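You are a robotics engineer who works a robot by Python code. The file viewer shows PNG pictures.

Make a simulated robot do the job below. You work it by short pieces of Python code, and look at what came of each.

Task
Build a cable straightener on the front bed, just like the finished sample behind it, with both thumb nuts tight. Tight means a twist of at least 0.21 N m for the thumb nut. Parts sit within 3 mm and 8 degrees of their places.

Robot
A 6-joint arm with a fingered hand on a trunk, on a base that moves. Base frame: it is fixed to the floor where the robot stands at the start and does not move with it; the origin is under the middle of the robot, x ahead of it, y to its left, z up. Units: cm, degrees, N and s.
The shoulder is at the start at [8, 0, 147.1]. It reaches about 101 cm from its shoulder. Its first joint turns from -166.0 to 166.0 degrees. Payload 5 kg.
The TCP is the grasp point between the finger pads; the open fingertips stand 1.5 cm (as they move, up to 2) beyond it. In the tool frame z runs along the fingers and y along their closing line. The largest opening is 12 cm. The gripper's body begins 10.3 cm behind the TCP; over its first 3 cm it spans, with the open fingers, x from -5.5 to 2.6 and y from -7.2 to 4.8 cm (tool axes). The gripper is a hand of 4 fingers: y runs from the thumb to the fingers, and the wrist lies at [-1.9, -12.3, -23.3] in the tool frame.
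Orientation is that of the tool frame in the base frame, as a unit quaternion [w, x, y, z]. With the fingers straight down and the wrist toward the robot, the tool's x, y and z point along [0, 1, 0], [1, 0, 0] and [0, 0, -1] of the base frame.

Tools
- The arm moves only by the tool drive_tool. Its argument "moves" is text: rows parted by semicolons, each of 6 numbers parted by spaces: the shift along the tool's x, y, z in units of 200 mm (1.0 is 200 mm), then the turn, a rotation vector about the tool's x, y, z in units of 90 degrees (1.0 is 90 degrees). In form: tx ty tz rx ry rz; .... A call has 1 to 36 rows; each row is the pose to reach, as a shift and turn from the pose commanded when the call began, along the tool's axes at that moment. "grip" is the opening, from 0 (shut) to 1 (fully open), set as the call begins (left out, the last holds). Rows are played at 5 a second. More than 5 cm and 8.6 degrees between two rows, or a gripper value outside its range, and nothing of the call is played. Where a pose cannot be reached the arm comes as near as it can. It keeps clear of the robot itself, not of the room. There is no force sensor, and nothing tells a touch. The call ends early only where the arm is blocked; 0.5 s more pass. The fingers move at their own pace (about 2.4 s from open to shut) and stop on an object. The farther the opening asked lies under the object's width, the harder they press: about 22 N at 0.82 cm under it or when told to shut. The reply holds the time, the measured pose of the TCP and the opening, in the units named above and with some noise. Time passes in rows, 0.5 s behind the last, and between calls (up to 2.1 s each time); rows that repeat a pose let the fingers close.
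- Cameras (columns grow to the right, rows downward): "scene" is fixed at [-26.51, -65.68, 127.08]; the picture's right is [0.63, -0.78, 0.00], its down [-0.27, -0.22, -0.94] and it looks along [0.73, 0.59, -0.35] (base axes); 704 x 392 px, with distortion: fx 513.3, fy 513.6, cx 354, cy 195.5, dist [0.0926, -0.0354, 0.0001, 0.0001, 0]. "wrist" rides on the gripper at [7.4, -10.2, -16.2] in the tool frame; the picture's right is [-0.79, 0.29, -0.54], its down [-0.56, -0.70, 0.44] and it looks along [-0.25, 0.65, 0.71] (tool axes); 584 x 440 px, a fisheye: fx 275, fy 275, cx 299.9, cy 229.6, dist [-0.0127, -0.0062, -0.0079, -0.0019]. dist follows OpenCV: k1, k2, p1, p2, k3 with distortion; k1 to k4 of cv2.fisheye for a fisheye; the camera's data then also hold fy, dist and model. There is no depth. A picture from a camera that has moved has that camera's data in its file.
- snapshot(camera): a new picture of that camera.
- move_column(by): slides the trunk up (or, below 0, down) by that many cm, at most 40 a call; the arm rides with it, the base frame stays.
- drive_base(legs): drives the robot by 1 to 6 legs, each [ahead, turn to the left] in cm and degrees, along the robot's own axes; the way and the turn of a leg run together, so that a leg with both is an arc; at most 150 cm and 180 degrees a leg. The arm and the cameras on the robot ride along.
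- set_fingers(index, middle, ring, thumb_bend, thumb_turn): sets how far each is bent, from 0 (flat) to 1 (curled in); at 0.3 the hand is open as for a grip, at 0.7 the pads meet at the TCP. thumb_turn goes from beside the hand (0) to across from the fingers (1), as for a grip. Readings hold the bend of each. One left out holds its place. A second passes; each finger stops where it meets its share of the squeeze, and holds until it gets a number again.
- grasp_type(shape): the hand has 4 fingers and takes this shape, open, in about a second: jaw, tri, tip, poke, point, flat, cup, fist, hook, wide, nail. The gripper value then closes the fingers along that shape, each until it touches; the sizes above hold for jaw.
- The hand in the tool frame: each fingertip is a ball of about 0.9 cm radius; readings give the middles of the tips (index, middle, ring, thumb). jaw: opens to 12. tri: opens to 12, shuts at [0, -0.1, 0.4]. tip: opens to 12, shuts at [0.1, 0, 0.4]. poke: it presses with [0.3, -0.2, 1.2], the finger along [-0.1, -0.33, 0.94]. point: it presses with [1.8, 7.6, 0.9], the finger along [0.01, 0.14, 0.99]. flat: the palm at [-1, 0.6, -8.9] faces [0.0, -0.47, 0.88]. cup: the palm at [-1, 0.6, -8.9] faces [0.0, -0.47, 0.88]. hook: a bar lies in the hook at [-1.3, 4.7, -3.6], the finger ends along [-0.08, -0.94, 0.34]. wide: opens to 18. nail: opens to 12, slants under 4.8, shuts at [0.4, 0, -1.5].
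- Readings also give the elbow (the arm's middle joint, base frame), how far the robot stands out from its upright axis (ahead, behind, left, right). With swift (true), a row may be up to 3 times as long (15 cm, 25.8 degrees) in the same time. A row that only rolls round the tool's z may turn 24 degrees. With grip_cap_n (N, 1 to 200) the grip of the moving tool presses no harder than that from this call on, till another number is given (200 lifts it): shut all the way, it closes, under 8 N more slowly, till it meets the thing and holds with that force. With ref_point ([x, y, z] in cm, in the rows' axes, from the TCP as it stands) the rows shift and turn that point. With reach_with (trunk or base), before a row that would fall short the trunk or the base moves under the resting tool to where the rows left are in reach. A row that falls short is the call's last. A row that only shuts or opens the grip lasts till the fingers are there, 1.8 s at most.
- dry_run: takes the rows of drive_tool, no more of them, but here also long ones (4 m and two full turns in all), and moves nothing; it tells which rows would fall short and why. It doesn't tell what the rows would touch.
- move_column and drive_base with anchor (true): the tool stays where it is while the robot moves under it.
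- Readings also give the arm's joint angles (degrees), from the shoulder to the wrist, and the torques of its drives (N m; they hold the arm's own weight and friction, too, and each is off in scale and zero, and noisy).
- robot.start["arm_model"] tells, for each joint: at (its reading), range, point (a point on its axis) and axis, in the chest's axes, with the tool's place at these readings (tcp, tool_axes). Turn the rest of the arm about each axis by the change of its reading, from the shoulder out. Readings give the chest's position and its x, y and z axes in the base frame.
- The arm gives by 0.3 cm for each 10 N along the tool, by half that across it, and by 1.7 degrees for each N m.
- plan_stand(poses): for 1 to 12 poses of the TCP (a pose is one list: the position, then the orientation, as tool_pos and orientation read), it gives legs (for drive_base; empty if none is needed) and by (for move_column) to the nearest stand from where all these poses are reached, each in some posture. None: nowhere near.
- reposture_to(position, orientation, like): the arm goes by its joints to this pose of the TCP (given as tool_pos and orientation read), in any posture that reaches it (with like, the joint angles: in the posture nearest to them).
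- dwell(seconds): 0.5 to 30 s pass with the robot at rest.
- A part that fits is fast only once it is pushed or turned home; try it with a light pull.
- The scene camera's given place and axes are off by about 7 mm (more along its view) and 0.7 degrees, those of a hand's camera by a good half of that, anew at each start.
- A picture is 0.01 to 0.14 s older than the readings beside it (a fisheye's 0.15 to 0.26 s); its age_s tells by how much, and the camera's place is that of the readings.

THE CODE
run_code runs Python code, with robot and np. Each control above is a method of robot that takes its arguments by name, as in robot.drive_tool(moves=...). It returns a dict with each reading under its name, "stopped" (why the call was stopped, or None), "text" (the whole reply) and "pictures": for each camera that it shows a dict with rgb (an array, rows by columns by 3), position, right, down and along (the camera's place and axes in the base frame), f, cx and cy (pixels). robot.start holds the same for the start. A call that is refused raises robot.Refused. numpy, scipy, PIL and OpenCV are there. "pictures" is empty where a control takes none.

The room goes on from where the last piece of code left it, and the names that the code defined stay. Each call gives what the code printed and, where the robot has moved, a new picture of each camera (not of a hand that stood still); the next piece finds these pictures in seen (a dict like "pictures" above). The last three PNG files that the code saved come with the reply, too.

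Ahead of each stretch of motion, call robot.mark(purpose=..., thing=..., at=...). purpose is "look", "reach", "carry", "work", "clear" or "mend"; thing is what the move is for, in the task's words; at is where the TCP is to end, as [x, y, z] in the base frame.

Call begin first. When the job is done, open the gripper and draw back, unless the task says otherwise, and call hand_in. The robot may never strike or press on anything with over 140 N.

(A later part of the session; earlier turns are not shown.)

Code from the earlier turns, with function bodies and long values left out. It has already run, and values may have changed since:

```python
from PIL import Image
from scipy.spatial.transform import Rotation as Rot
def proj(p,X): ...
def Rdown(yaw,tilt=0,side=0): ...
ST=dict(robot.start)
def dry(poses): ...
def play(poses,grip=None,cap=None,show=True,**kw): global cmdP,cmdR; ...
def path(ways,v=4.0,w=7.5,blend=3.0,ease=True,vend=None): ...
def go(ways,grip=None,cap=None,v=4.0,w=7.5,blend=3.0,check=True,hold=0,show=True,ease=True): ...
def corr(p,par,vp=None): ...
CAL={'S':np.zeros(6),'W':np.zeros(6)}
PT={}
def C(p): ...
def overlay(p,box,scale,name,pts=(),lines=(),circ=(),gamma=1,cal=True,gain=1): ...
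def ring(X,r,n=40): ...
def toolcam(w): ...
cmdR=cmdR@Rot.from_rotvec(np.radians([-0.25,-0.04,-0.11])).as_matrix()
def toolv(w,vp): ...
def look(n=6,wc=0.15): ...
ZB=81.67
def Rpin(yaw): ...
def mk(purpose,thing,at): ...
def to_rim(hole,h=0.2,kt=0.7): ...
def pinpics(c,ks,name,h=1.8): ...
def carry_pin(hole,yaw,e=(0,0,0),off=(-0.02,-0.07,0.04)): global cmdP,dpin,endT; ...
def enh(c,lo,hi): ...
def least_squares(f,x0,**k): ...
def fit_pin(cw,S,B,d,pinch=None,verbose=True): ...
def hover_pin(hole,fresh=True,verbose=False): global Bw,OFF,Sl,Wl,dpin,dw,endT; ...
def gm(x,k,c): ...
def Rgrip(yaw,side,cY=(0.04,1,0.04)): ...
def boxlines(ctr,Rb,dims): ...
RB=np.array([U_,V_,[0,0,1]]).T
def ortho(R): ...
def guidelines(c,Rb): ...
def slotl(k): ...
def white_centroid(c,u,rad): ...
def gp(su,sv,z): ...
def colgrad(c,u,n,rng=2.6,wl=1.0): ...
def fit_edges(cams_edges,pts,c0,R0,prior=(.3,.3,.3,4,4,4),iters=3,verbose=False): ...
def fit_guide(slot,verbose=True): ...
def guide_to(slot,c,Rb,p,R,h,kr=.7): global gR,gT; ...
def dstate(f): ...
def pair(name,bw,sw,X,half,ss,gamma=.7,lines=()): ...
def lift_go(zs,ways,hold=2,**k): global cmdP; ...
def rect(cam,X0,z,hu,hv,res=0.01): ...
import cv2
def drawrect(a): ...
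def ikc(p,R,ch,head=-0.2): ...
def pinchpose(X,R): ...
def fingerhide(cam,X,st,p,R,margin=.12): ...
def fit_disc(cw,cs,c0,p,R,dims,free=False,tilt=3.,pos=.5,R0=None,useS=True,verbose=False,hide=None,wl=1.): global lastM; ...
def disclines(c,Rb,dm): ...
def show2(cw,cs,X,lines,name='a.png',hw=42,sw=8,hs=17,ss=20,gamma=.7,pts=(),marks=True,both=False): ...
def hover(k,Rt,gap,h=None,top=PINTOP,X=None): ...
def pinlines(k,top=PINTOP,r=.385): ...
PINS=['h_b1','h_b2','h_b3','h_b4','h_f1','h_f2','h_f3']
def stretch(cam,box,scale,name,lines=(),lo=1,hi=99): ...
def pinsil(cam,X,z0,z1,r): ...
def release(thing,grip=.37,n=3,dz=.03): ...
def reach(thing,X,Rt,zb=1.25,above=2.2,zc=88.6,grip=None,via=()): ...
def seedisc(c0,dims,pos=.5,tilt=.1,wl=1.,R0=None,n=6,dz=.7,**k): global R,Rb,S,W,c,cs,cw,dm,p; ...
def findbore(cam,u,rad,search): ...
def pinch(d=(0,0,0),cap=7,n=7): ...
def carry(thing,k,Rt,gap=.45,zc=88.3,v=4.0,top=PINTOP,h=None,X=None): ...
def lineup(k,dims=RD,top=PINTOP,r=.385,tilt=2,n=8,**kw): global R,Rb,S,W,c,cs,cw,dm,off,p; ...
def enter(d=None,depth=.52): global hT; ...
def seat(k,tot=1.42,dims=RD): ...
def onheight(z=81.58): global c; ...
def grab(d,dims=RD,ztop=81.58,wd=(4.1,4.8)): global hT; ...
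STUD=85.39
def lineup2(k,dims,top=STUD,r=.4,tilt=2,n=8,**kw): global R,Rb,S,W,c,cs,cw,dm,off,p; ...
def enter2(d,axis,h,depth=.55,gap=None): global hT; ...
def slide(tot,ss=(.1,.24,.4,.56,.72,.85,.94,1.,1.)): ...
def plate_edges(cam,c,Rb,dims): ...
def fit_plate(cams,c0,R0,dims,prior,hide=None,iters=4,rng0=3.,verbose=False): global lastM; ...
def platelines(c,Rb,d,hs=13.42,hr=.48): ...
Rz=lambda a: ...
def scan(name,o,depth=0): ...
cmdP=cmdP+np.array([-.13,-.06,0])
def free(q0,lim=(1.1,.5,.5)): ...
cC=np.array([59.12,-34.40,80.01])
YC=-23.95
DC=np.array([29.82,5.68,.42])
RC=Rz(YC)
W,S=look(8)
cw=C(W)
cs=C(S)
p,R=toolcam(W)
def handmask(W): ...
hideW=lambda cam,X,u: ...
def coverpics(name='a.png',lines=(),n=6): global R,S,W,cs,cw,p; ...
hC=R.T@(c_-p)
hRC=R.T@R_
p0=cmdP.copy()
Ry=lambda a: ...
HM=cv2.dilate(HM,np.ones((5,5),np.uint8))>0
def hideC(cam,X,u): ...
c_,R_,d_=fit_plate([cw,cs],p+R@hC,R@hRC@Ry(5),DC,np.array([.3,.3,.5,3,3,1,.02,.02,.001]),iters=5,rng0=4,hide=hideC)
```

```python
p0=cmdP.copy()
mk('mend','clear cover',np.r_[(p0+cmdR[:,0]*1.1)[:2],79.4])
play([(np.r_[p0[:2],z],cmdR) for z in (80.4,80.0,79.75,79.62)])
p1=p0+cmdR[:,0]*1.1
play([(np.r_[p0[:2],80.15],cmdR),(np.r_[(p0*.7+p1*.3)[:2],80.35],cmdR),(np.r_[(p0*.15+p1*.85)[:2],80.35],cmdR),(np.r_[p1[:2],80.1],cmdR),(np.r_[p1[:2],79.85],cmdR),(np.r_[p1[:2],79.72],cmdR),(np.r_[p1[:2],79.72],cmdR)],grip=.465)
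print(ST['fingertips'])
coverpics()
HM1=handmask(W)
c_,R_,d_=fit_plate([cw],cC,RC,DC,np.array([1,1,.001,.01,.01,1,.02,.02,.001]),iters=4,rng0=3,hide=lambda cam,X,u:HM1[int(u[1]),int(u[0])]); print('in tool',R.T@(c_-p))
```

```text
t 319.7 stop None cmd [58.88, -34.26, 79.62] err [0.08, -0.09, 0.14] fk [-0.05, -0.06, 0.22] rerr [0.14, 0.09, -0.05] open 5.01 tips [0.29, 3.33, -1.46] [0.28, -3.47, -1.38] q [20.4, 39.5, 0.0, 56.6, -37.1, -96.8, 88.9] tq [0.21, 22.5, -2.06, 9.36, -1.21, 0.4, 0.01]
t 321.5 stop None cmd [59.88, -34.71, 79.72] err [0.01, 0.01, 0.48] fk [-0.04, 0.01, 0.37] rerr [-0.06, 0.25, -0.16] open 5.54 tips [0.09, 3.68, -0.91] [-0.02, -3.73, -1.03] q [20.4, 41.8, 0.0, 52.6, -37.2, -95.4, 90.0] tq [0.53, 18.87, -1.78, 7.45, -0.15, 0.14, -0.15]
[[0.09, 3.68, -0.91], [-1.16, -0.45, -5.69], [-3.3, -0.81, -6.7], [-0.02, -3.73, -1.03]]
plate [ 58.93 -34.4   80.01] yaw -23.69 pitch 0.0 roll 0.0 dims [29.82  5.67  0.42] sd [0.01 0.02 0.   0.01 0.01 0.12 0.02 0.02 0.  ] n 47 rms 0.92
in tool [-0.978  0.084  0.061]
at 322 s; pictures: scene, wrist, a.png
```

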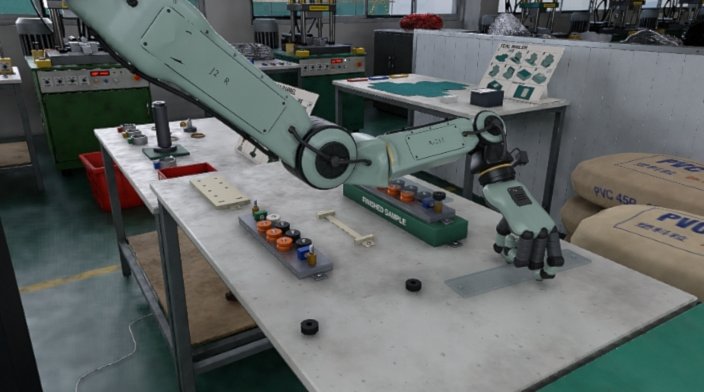

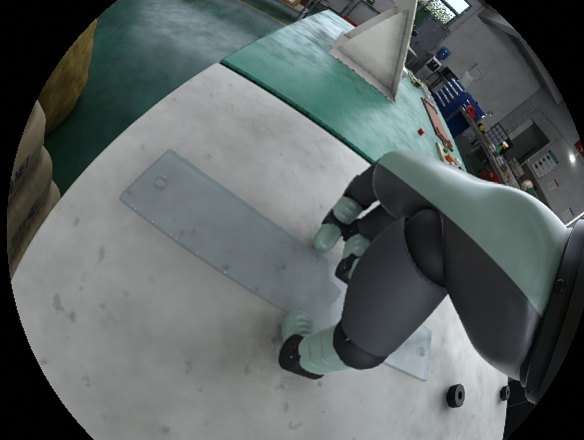

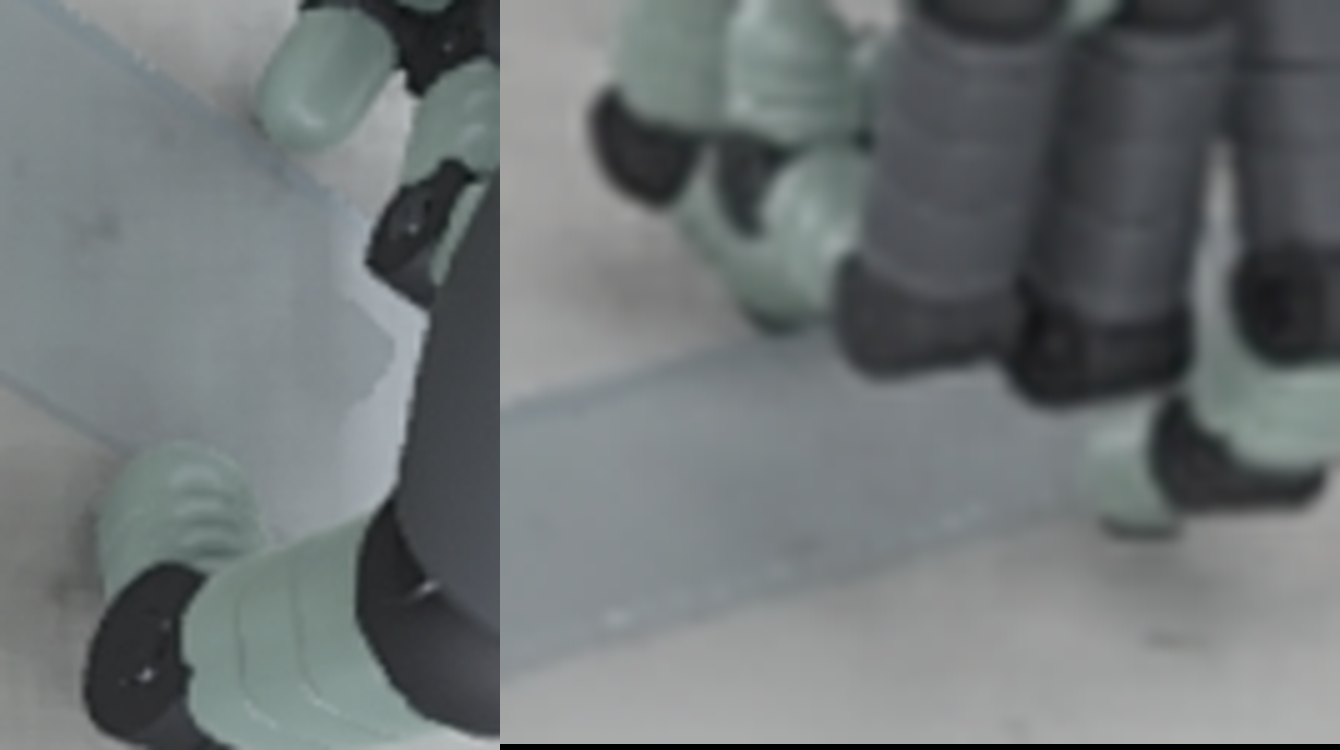

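```python
p0=cmdP.copy()
dstate(lambda:play([(p0+[0,0,-z],cmdR) for z in (.1,.22,.33,.38,.38)],grip=0,cap=7))
p0=cmdP.copy()
dstate(lambda:play([(p0+[0,0,z],cmdR) for z in (0,0,.3,.7,1.15,1.5,1.5,1.5)],grip=0,cap=12))
coverpics()
hC=np.array([-.95,-.05,-.3])
def hideC(cam,X,u):
    if cam['model']=='fisheye': return HM[int(u[1]),int(u[0])]
    q=proj(cam,p); return q[0]-28<u[0]<q[0]+42 and u[1]<q[1]+14
best_=None
for a in (-4.5,0,4.5):
    r_=fit_plate([cw,cs],p+R@hC,R@hRC@Ry(a),DC,np.array([.3,.3,.5,3,3,1,.02,.02,.001]),iters=5,rng0=4,hide=hideC)
    if best_ is None or len(lastM)>best_[0]: best_=(len(lastM),r_)
c_,R_,d_=best_[1]; print('in tool',R.T@(c_-p),'ends z',c_[2]+14.9*R_[2,0],c_[2]-14.9*R_[2,0])
overlay(cw,(95,125,450,390),3.5,'b.png',lines=platelines(c_,R_,d_),cal=False); overlay(cs,(435,232,600,305),8,'c.png',lines=platelines(c_,R_,d_),cal=False); print(ST['fingertips'],ST['bend'])
```

```text
t 322.9 stop None cmd [59.88, -34.71, 79.34] err [0.16, -0.18, 0.39] fk [0.1, 0.03, 0.38] rerr [0.07, 0.34, -0.05] open 4.99 tips [0.23, 3.32, -1.36] [0.18, -3.54, -1.4] q [20.4, 41.9, 0.0, 51.9, -37.0, -94.8, 90.4] tq [0.36, 19.63, -1.95, 8.05, -0.54, 0.1, -0.22]
tips moved [[0.14, -0.36, -0.45], [0.2, 0.19, -0.37]] dtq [-0.17  0.76 -0.17  0.6  -0.39 -0.04 -0.07]
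t 324.8 stop None cmd [59.88, -34.71, 80.84] err [0.13, 0.04, -0.09] fk [0.1, 0.0, 0.04] rerr [0.11, -0.02, 0.06] open 5.0 tips [0.23, 3.29, -1.42] [0.34, -3.37, -1.38] q [20.4, 41.8, 0.0, 54.0, -37.1, -96.6, 89.1] tq [1.17, 26.14, -2.17, 10.26, -1.69, 0.19, 0.05]
tips moved [[0.0, -0.03, -0.06], [0.16, 0.17, 0.02]] dtq [ 0.81  6.51 -0.22  2.21 -1.15  0.09  0.27]
plate [ 59.25 -34.46  80.99] yaw -24.1 pitch 2.48 roll -0.34 dims [29.72  5.7   0.42] sd [0.02 0.02 0.02 0.31 0.08 0.11 0.04 0.02 0.  ] n 81 rms 1.15
plate [ 59.23 -34.46  81.  ] yaw -24.05 pitch 2.46 roll -0.15 dims [29.74  5.71  0.42] sd [0.02 0.02 0.02 0.31 0.08 0.11 0.04 0.02 0.  ] n 81 rms 1.11
plate [ 58.49 -33.95  81.57] yaw -23.71 pitch -1.27 roll 1.74 dims [29.81  5.68  0.42] sd [0.03 0.03 0.02 0.57 0.12 0.19 0.02 0.02 0.  ] n 49 rms 1.28
in tool [-0.753  0.079 -0.184] ends z 81.63418456946545 80.34331773847057
[[0.23, 3.29, -1.42], [-1.11, -0.28, -6.71], [-3.34, -0.58, -7.59], [0.34, -3.37, -1.38]] [0.63, 0.99, 1.0, 0.43, 1.0]
at 325 s; pictures: scene, wrist, a.png, b.png, c.png
```

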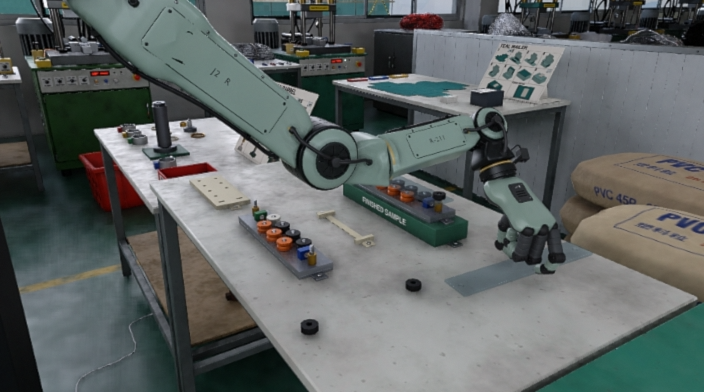

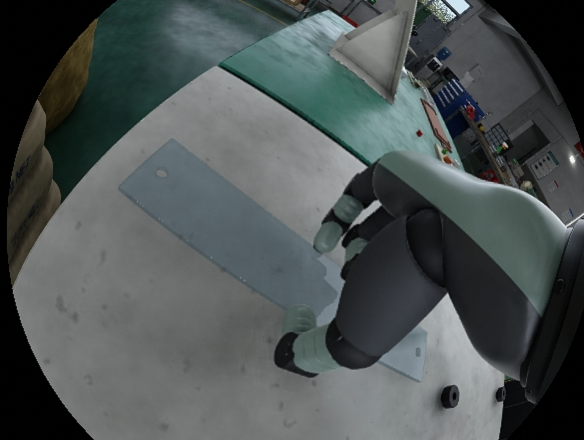

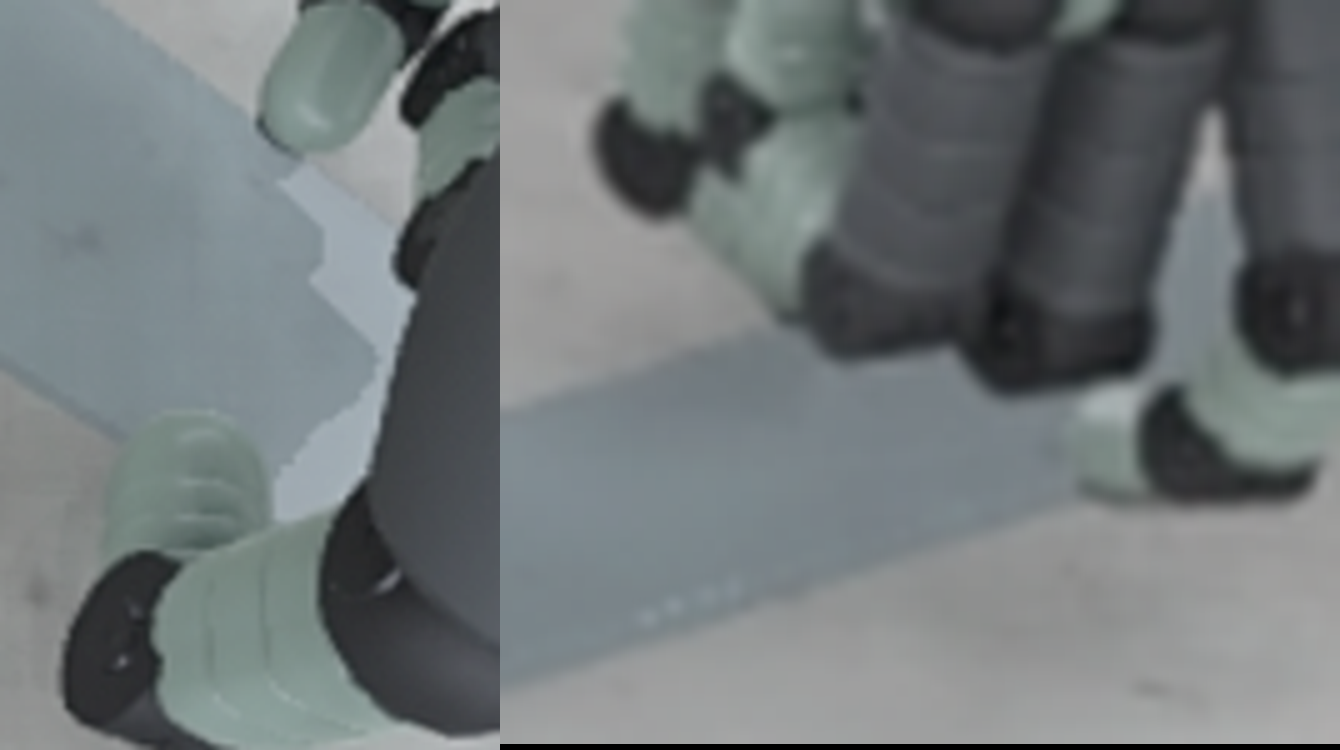

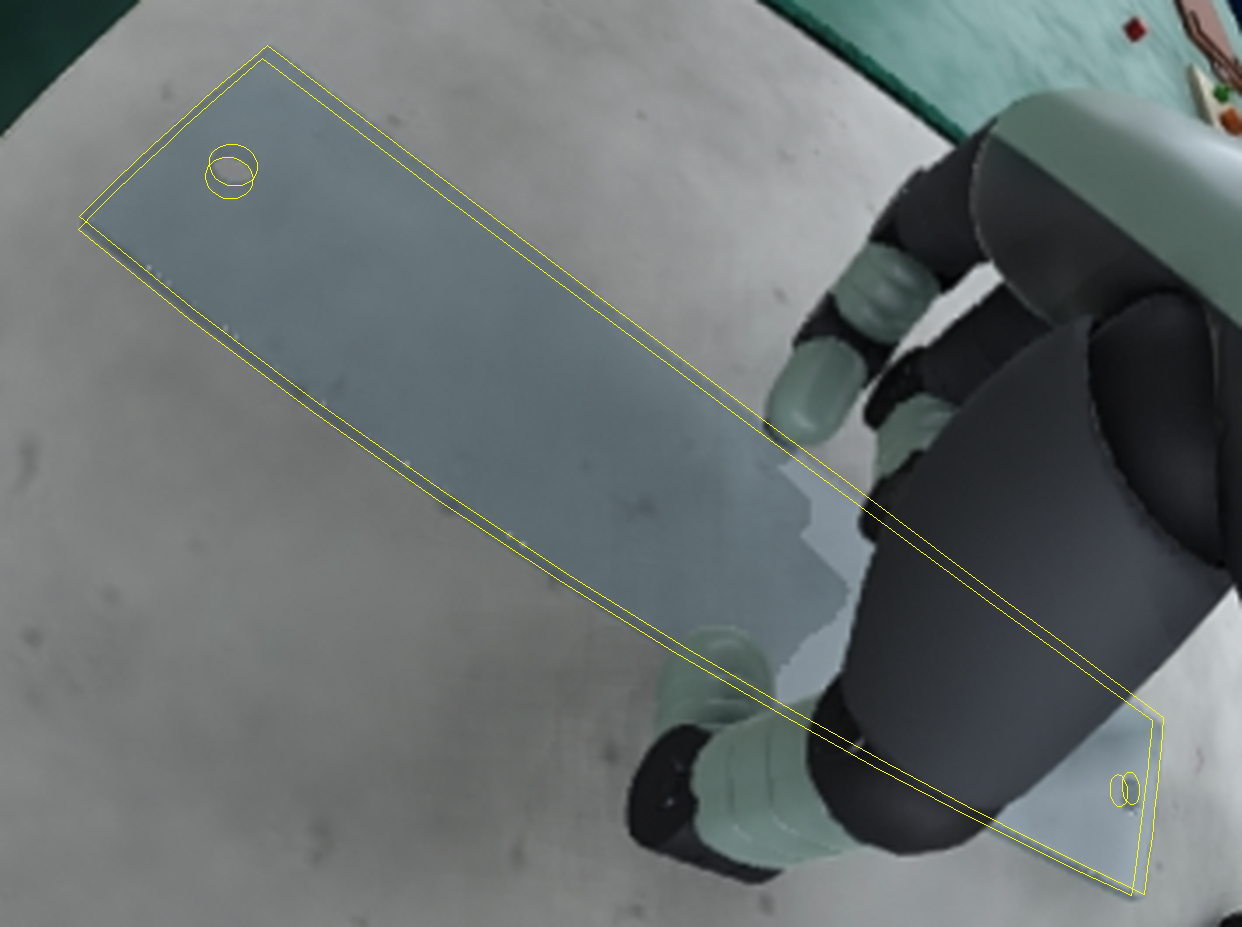

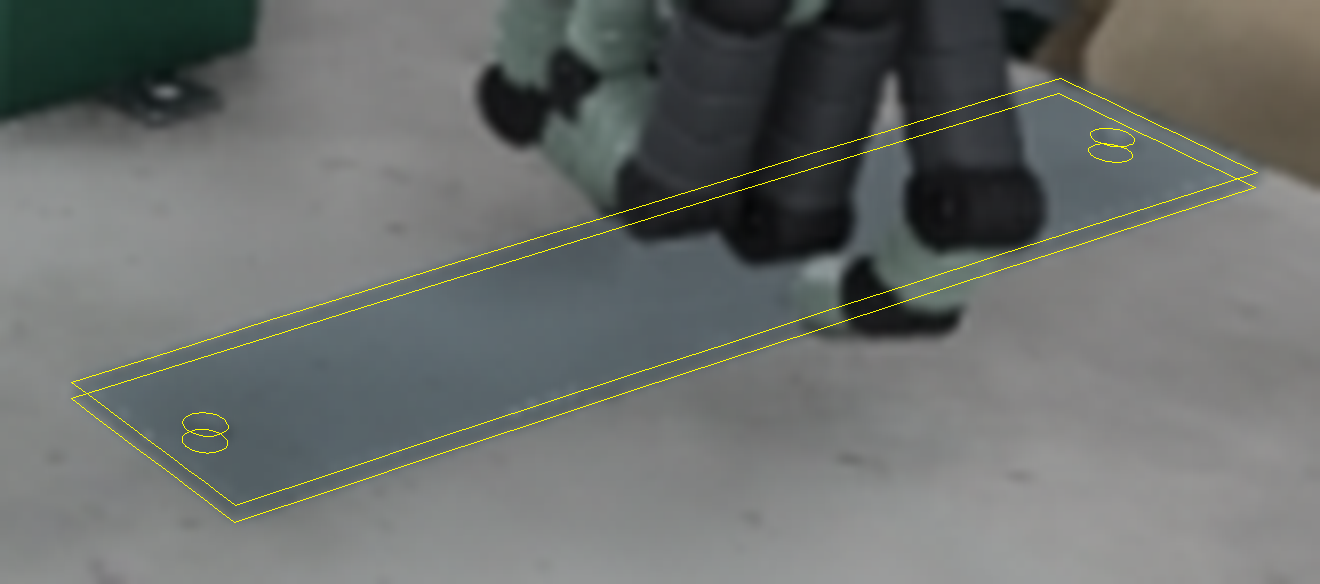

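```python
hC=R.T@(c_-p); hRC=R.T@R_
def seecover(prior=(.2,.2,.25,1.5,3,1),tries=(0,),useS=True,hide=None):
    global c_,R_,d_
    best_=None
    for a in tries:
        r_=fit_plate([cw,cs] if useS else [cw],p+R@hC,R@hRC@Ry(a),DC,np.r_[prior,.02,.02,.001],iters=5,rng0=3.5,hide=hide or hideC)
        if best_ is None or len(lastM)>best_[0]: best_=(len(lastM),r_)
    c_,R_,d_=best_[1]; Rt_=R.T@R_
    print('in tool',(R.T@(c_-p)).round(2),'rot in tool',np.degrees(Rot.from_matrix(Rt_@hRC.T).as_rotvec()).round(2),'ends z',(c_[2]+14.9*R_[2,0]).round(2),(c_[2]-14.9*R_[2,0]).round(2))
mk('carry','clear cover',[39.3,7.8,83.3])
Rl=Rdown(YC-90)@Rot.from_euler('y',0,degrees=True).as_matrix()
Rl=Rot.from_rotvec(np.radians(2.5)*RC[:,1]).as_matrix()@cmdR
print('levelled pitch',np.degrees(np.arcsin((Rl@hRC)[2,0])))
go([(cmdP+[0,0,2.4],Rl)],v=.8,hold=3)
coverpics(); seecover(tries=(0,-3))
overlay(cw,(95,125,450,390),3.5,'b.png',lines=platelines(c_,R_,d_),cal=False); overlay(cs,(435,222,600,305),8,'c.png',lines=platelines(c_,R_,d_),cal=False); print(ST['fingertips'],ST['bend'])
```

```text
levelled pitch -0.06517397197874858
t 326.5 stop None cmd [59.88, -34.71, 83.24] err [0.04, 0.02, -0.04] fk [0.13, -0.03, 0.17] rerr [0.2, 0.11, -0.05] open 5.0 tips [0.21, 3.3, -1.3] [0.34, -3.37, -1.38] q [20.5, 43.9, 0.0, 54.4, -37.3, -100.4, 86.1] tq [1.25, 26.02, -1.9, 9.95, -1.7, 0.21, 0.07]
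plate [ 59.22 -34.38  83.51] yaw -24.51 pitch 0.08 roll 0.21 dims [29.8   5.7   0.42] sd [0.02 0.02 0.02 0.31 0.11 0.08 0.03 0.02 0.  ] n 80 rms 0.9
plate [ 59.23 -34.38  83.5 ] yaw -24.5 pitch 0.11 roll 0.23 dims [29.78  5.7   0.42] sd [0.02 0.02 0.02 0.3  0.1  0.07 0.03 0.02 0.  ] n 81 rms 0.84
in tool [-0.82 -0.01 -0.16] rot in tool [0.49 0.02 0.4 ] ends z 83.53 83.48
[[0.21, 3.3, -1.3], [-1.01, -0.35, -6.94], [-3.2, -0.57, -7.66], [0.34, -3.37, -1.38]] [0.63, 1.0, 1.0, 0.43, 1.0]
at 327 s; pictures: scene, wrist, a.png, b.png, c.png
```

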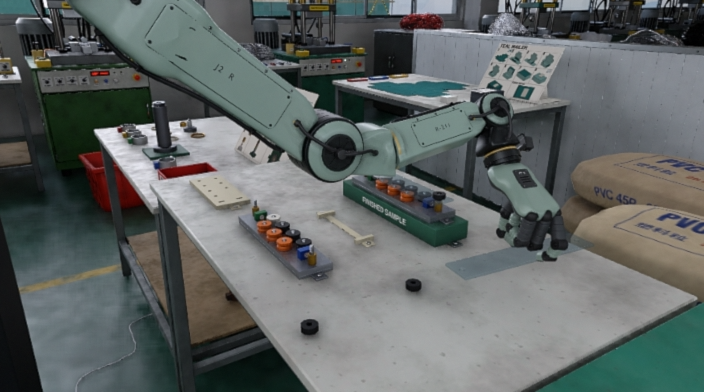

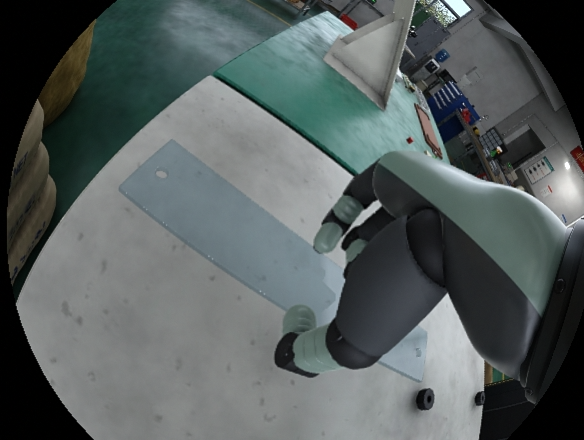

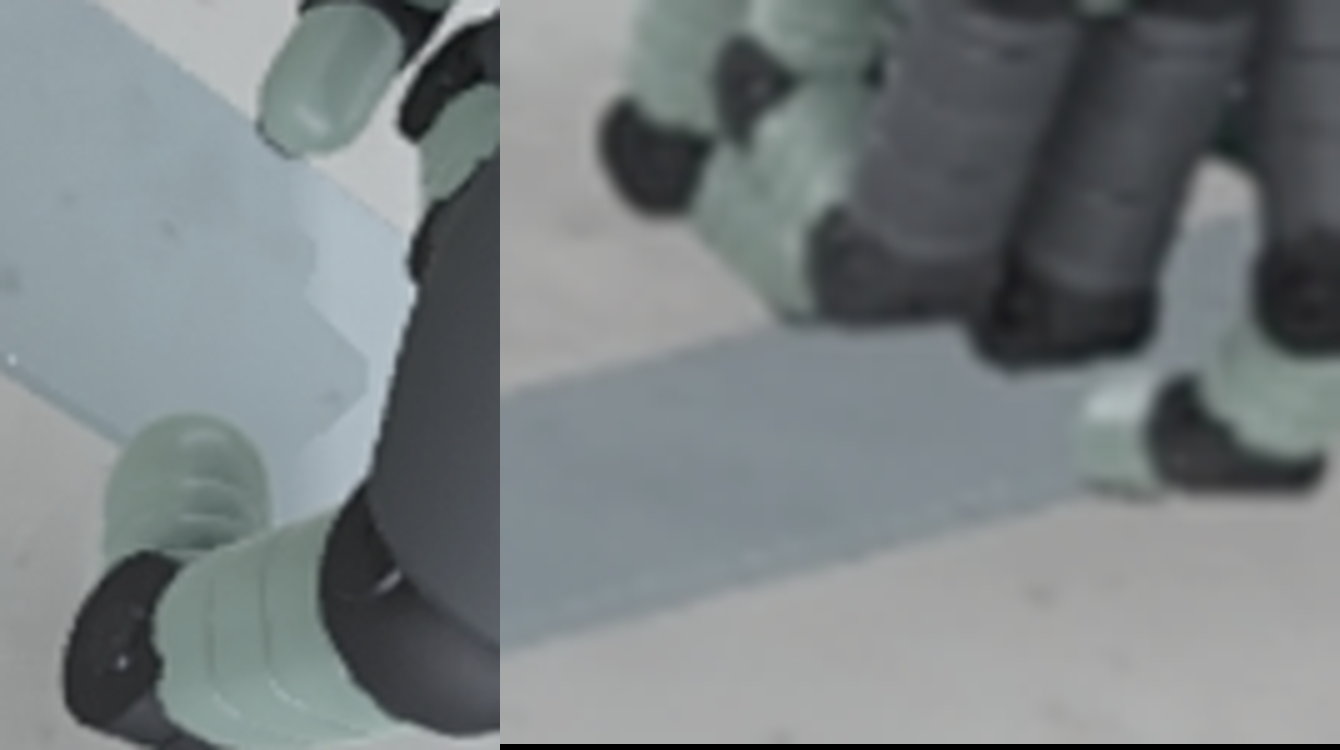

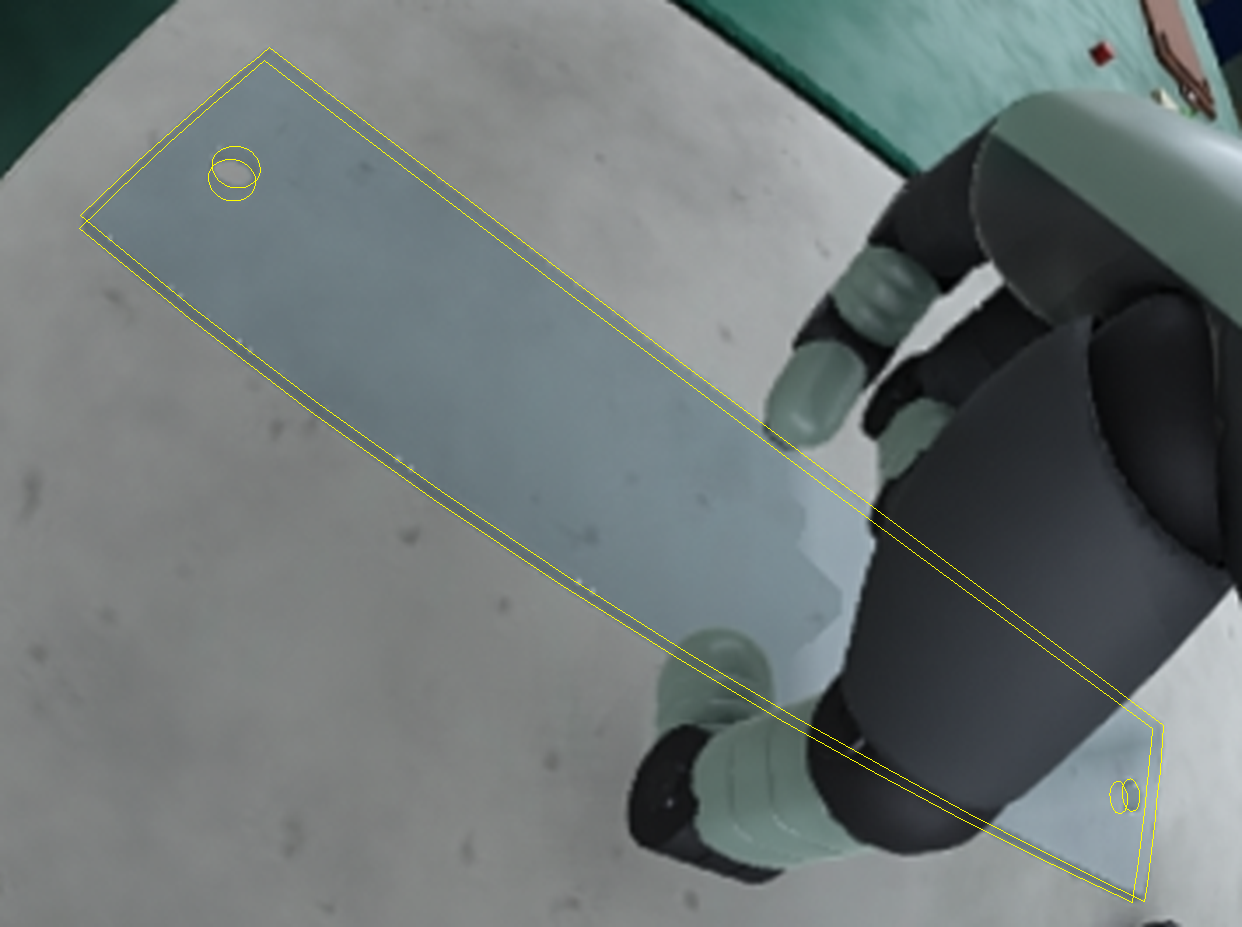

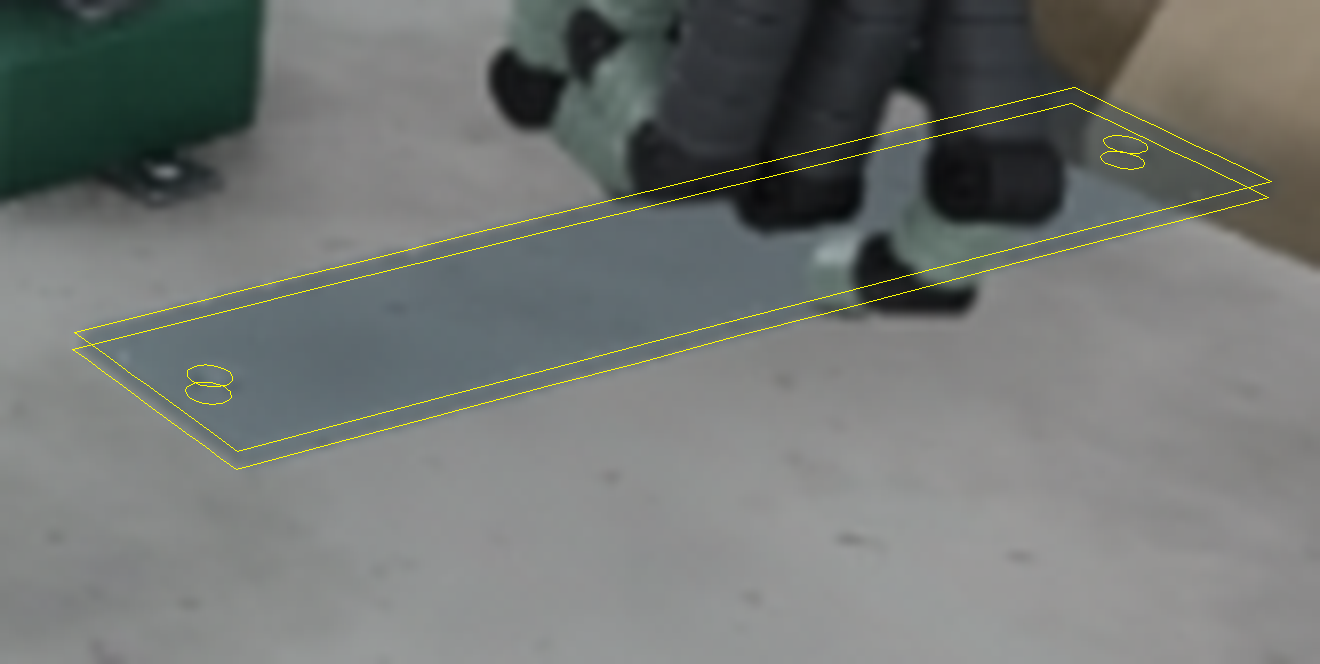

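```python
hC=R.T@(c_-p); hRC=R.T@R_
SM=(PT['studLb']+PT['studRb'])/2; dS=PT['studLb']-PT['studRb']; YS=np.degrees(np.arctan2(dS[1],dS[0])); print(SM,YS,np.linalg.norm(dS[:2]))
def coverpose(X,yaw,pitch=0):
    Rt=Rz(yaw)@Ry(-pitch)@hRC.T; return np.array(X,float)-Rt@hC,Rt
ways=[coverpose((49,-30,87.2),-8),coverpose((42.5,-16,88.0),32),coverpose((SM[0]+.3,SM[1]-3,88.0),YS-3),coverpose((SM[0],SM[1],87.3),YS),coverpose((SM[0],SM[1],86.05),YS)]
ps=path(ways,2.3,3.8,4)
from matplotlib.path import Path as MP
poly=np.array([(70,16.5),(58.4,-18.2),(66.5,-21.3),(78,13.5)])
def dseg(P,a,b):
    t=np.clip(((P-a)@(b-a))/((b-a)@(b-a)),0,1); return np.linalg.norm(P-a-t[:,None]*(b-a),axis=1)
dm_=[]
for pp,RR_ in ps:
    Pq=np.concatenate(platelines(pp+RR_@hC,RR_@hRC,DC))[:,:2]; dm_.append(min(dseg(Pq,poly[i],poly[(i+1)%4]).min() for i in range(4)))
print(len(ps),np.round(dm_,1),dry(ps).get('would fall short'))
```

```text
[39.256  7.821 81.678] 71.58577892100125 26.840536728047933
Traceback (most recent call last):
  File "code161", line 7, in <module>
    from matplotlib.path import Path as MP
ModuleNotFoundError: No module named 'matplotlib'
at 327 s; pictures: none, as the robot has not moved
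```

```python
poly=np.array([(70,16.5),(58.4,-18.2),(66.5,-21.3),(78,13.5)])
def dseg(P,a,b):
    t=np.clip(((P-a)@(b-a))/((b-a)@(b-a)),0,1); return np.linalg.norm(P-a-t[:,None]*(b-a),axis=1)
def clear_(ps):
    o=[]
    for pp,RR_ in ps:
        Pq=np.concatenate(platelines(pp+RR_@hC,RR_@hRC,DC))[:,:2]; o.append(min(dseg(Pq,poly[i],poly[(i+1)%4]).min() for i in range(4)))
    return np.round(o,1)
ps=path(ways,2.3,3.8,4); print(len(ps),clear_(ps))
ways=[coverpose((49,-30,87.2),-5),coverpose((41.5,-16,88.0),36),coverpose((SM[0],SM[1]-2.5,87.9),YS-3),coverpose((SM[0],SM[1],86.05),YS)]
ps=path(ways,2.5,3.9,4); print(len(ps),clear_(ps),dry(ps[:36]).get('would fall short'))
print(np.round([q[0] for q in ps[-8:]],1))
```

```text
30 [11.7 11.9 11.5 10.8  9.7  8.2  6.6  4.8  3.   1.2  0.2  0.   0.   0.1  1.2  2.8  4.4  6.   7.7  9.4 11.2 13.  14.8 16.7 18.6 20.5 22.2 23.3 23.5 23.5]
28 [11.7 11.9 11.3 10.4  9.1  7.3  5.6  3.8  2.   0.3  0.2  0.   0.1  1.4  3.1  4.8  6.5  8.3 10.1 11.9 13.8 15.7 17.6 19.6 21.5 22.6 23.3 23.5] None
[[40.8 -4.5 87.8]
 [40.5 -2.  87.7]
 [40.2  0.5 87.7]
 [39.9  3.  87.7]
 [39.6  5.4 87.6]
 [39.5  7.1 87. ]
 [39.5  8.1 86.2]
 [39.5  8.6 85.9]]
at 327 s; pictures: scene, wrist
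```

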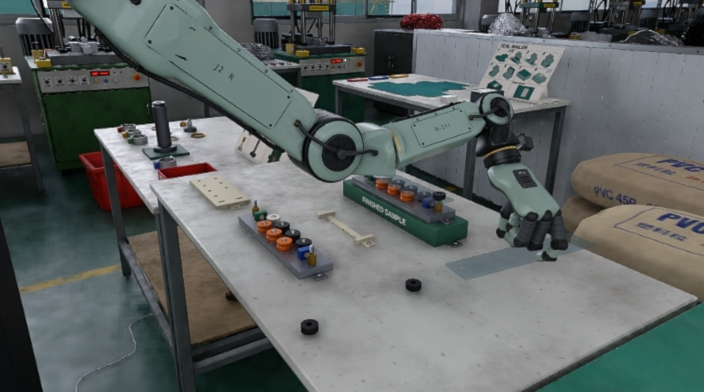

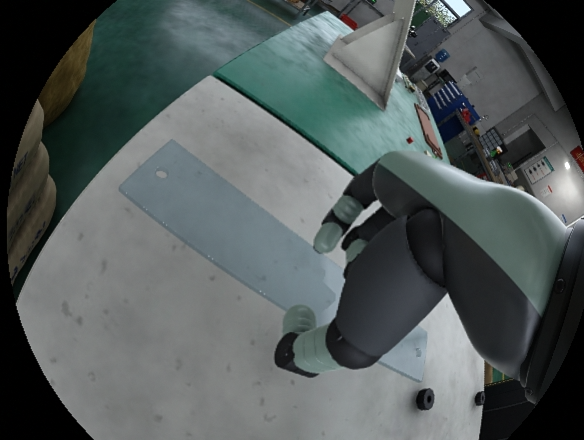

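```python
ways=[coverpose((42,-28.5,87.3),-6),coverpose((38.6,-14,88.0),38),coverpose((SM[0],SM[1]-1.5,87.8),YS-1),coverpose((SM[0],SM[1],86.05),YS)]
ps=path(ways,2.5,3.9,4); cl=clear_(ps); print(len(ps),cl,dry(ps[:36]).get('would fall short'))
if cl.min()>2.8 and len(ps)<=34:
    mk('carry','clear cover',coverpose((SM[0],SM[1],83.7),YS)[0])
    go(ways,v=2.5,w=3.9,blend=4,hold=2)
    W,S=look(10); cw=C(W); cs=C(S); p,R=toolcam(W)
    L=platelines(p+R@hC,R@hRC,DC)+pinlines('studLb',STUD,.4)+pinlines('studRb',STUD,.4)
    overlay(cw,(95,115,450,400),3.5,'a.png',lines=L,cal=False); overlay(cs,(225,180,345,285),10,'b.png',lines=L,cal=False,gamma=.8)
```

```text
31 [11.7 12.  12.  11.6 11.  10.2  9.7  9.   7.8  6.1  4.3  3.3  3.4  3.4  3.3  4.3  5.5  6.8  8.1  9.5 10.9 12.4 13.9 15.4 17.  18.6 20.3 21.9 23.  23.4 23.5] None
t 333.2 stop None cmd [39.51, 8.59, 85.85] err [-0.15, -0.25, 0.05] fk [-0.01, -0.27, 0.16] rerr [0.01, -0.09, -0.03] open 5.01 tips [0.21, 3.3, -1.3] [0.17, -3.45, -1.42] q [-25.0, -8.7, 0.0, 136.5, -26.0, -99.0, 30.9] tq [1.33, 5.99, -1.95, 10.41, -0.94, 1.29, -0.05]
at 333 s; pictures: scene, wrist, a.png, b.png
```

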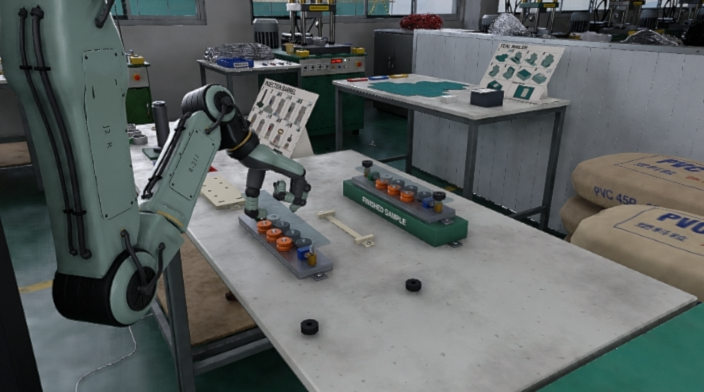

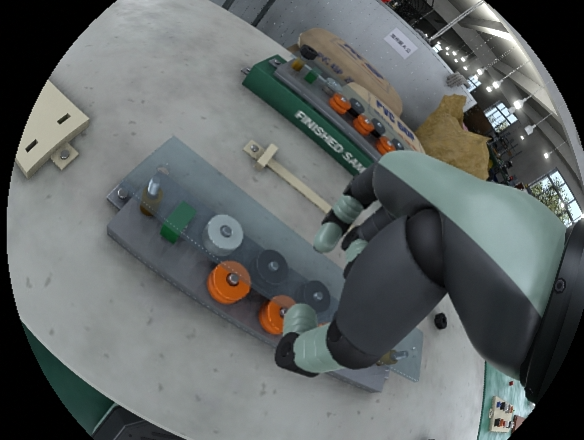

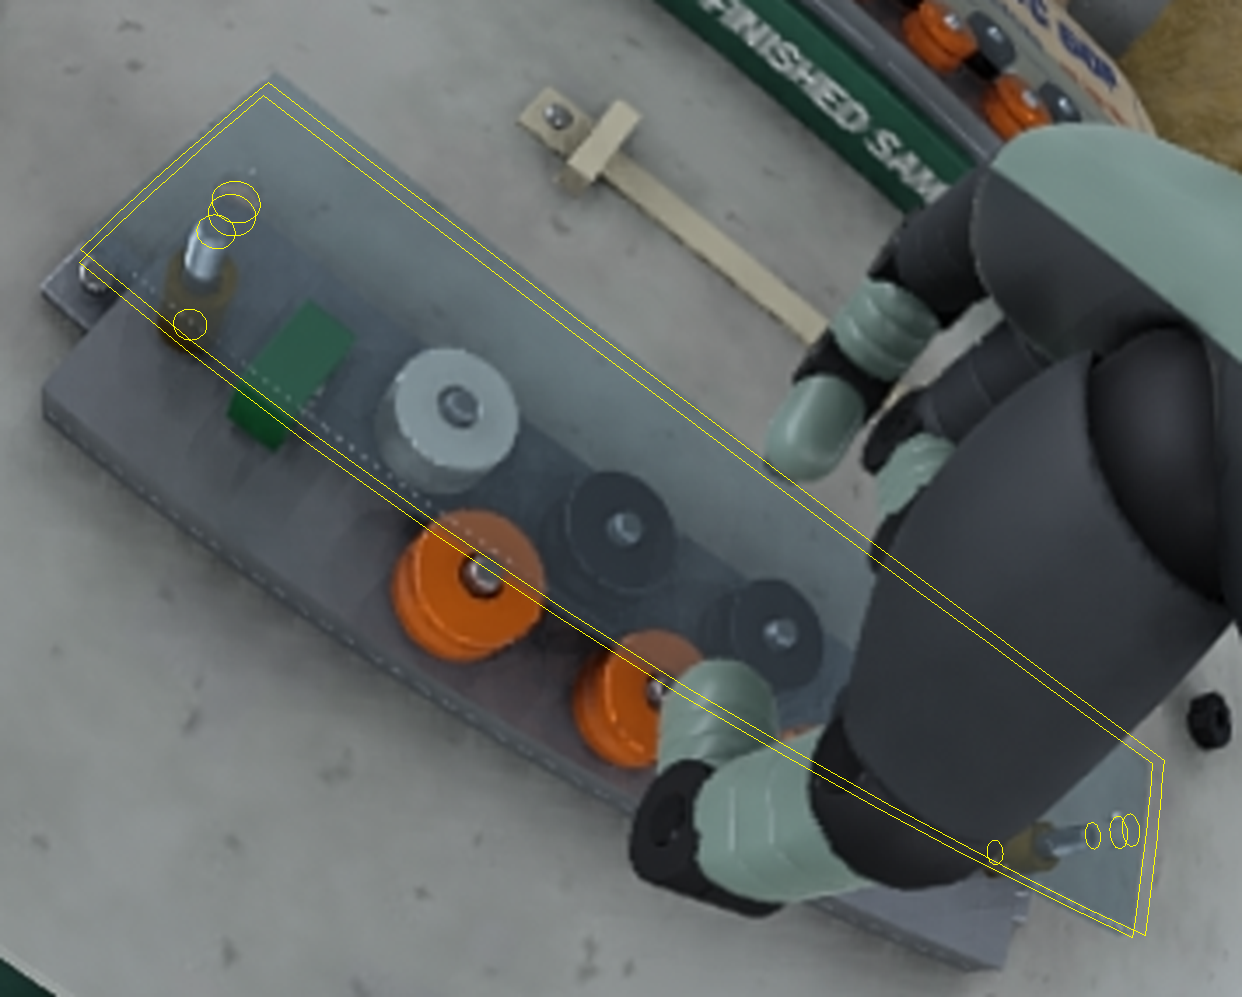

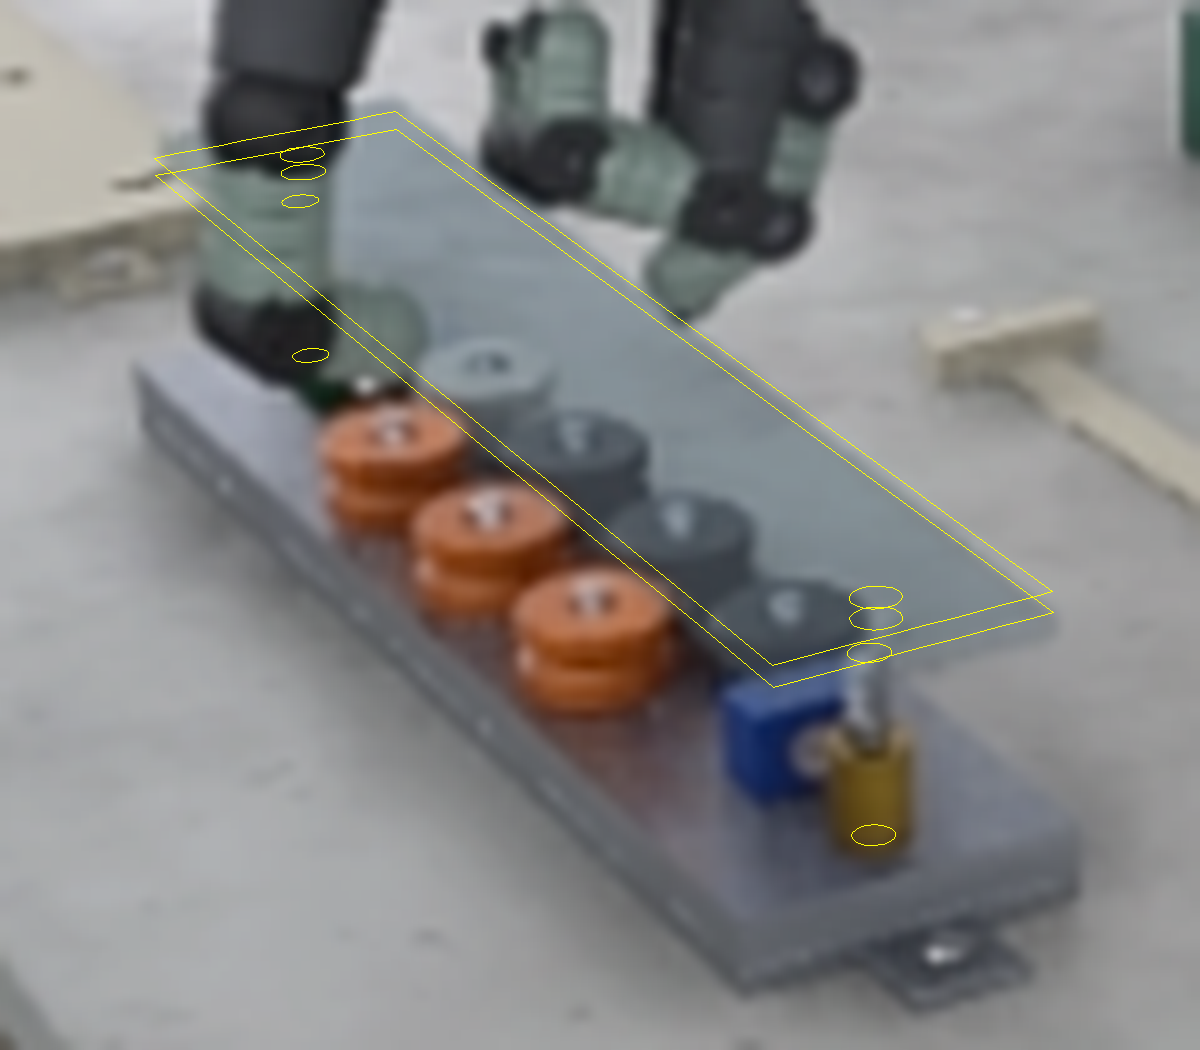

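```python
ZR=ZB+1.54
def bedpnp(W,hm,circles,verbose=True,sp=.15,sr=.25):
    """correct the wrist camera with the outlines of known round things: (centre, radius, angle range about the view direction)"""
    x=np.zeros(6)
    for it in range(3):
        cam=corr(W,CAL['W'],x); M=[]
        for X,r,(a0,a1) in circles:
            v=cam['position']-X; b=np.arctan2(v[1],v[0])
            for a in b+np.radians(np.arange(a0,a1+1,12)):
                P=X+r*np.array([np.cos(a),np.sin(a),0]); u=proj(cam,P)
                if not(8<u[0]<575 and 8<u[1]<432) or hm[int(u[1]),int(u[0])]: continue
                d=proj(cam,X+r*np.array([np.cos(a+.01),np.sin(a+.01),0]))-u; n=np.array([d[1],-d[0]])/np.linalg.norm(d)
                s,g=colgrad(cam,u,n,[2.4,1.5,1.][it])
                if g>1.5: M.append((P,u+s*n,n,.45/np.sqrt(min(g,8)/8)))
        P=np.array([m[0] for m in M]);Uu=np.array([m[1] for m in M]);N=np.array([m[2] for m in M]);sg=np.array([m[3] for m in M])
        f=lambda x:np.r_[((proj(corr(W,CAL['W'],x),P)-Uu)*N).sum(1)/sg,x/[sp,sp,sp,sr,sr,sr]]
        s=least_squares(f,x,loss='soft_l1'); x=s.x
    if verbose: print('pnp',x.round(2),'n',len(M),'rms',np.sqrt((s.fun**2).mean()).round(2))
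    return x
ROLL=[(np.r_[PT[k][:2],ZR],1.48,(95,265)) for k in PINS]+[(np.r_[PT[k][:2],ZB+.02],1.47,(-70,70)) for k in ('h_f1','h_f2','h_f3','h_b1')]+[(np.r_[PT[k][:2],ZB+2.0],.785,(90,270)) for k in ('studLb','studRb')]+[(np.r_[PT[k][:2],ZB],.785,(-75,75)) for k in ('studLb','studRb')]
def hideB(cam,X,u):
    if cam['model']=='fisheye': return HM[int(u[1]),int(u[0])]
    q=proj(cam,p); return (q[0]-33<u[0]<q[0]-17 and u[1]<q[1]+6) or (q[0]-33<u[0]<q[0]-9 and q[1]-8<u[1]<q[1]+6) or np.linalg.norm(u-q-[15,-3])<6
def holesoff(show=True):
    o=[]
    for s,k in ((1,'studLb'),(-1,'studRb')):
        o.append(RB.T@(c_+R_[:,0]*13.42*s-np.r_[PT[k][:2],STUD])); print(k,'hole-stud uvz',o[-1].round(2))
    if show:
        L=platelines(c_,R_,d_)+pinlines('studLb',STUD,.4)+pinlines('studRb',STUD,.4); ims=[]
        for cam,k,h,s in ((cw,'studLb',30,7),(cw,'studRb',30,7),(cs,'studRb',21,10)):
            u=proj(cam,np.r_[PT[k][:2],STUD]).astype(int); box=(u[0]-h,u[1]-h,u[0]+h,u[1]+h)
            ims+=[stretch(cam,box,s,'a.png',lines=L),stretch(cam,box,s,'a.png')]
        im=Image.new('RGB',(1260,840))
        for i,a in enumerate(ims): im.paste(a,(420*(i//2),420*(i%2)))
        im.save('a.png')
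    return o
def coverlook(n=10,tries=(0,)):
    global W,S,cw,cs,p,R
    W,S=look(n); cs=C(S); vp=bedpnp(W,HM,ROLL); cw=corr(W,CAL['W'],vp); p,R=toolv(W,vp); print('true-cmd',(p-cmdP).round(2))
    seecover(tries=tries,hide=hideB); return holesoff()
o=coverlook(tries=(0,-1.4))
overlay(cw,(95,115,450,400),3.5,'b.png',lines=platelines(c_,R_,d_)+[ring(X,r) for X,r,_ in ROLL],cal=False); overlay(cs,(225,180,345,285),10,'c.png',lines=platelines(c_,R_,d_),cal=False,gamma=.8)
```

```text
pnp [ 0.24 -0.02  0.   -0.1   0.67  0.14] n 140 rms 0.99
true-cmd [ 0.05 -0.24  0.04]
plate [39.32  7.51 86.08] yaw 71.86 pitch 1.6 roll 1.31 dims [29.81  5.68  0.42] sd [0.03 0.02 0.03 0.33 0.14 0.11 0.02 0.02 0.  ] n 78 rms 0.74
plate [39.32  7.51 86.08] yaw 71.84 pitch 1.59 roll 1.33 dims [29.81  5.68  0.42] sd [0.03 0.02 0.03 0.33 0.14 0.11 0.02 0.02 0.  ] n 78 rms 0.74
in tool [-0.87  0.01 -0.15] rot in tool [ 0.74  1.93 -0.17] ends z 86.5 85.67
studLb hole-stud uvz [-0.28  0.09  1.07]
studRb hole-stud uvz [-0.27  0.22  0.32]
at 333 s; pictures: a.png, b.png, c.png
```

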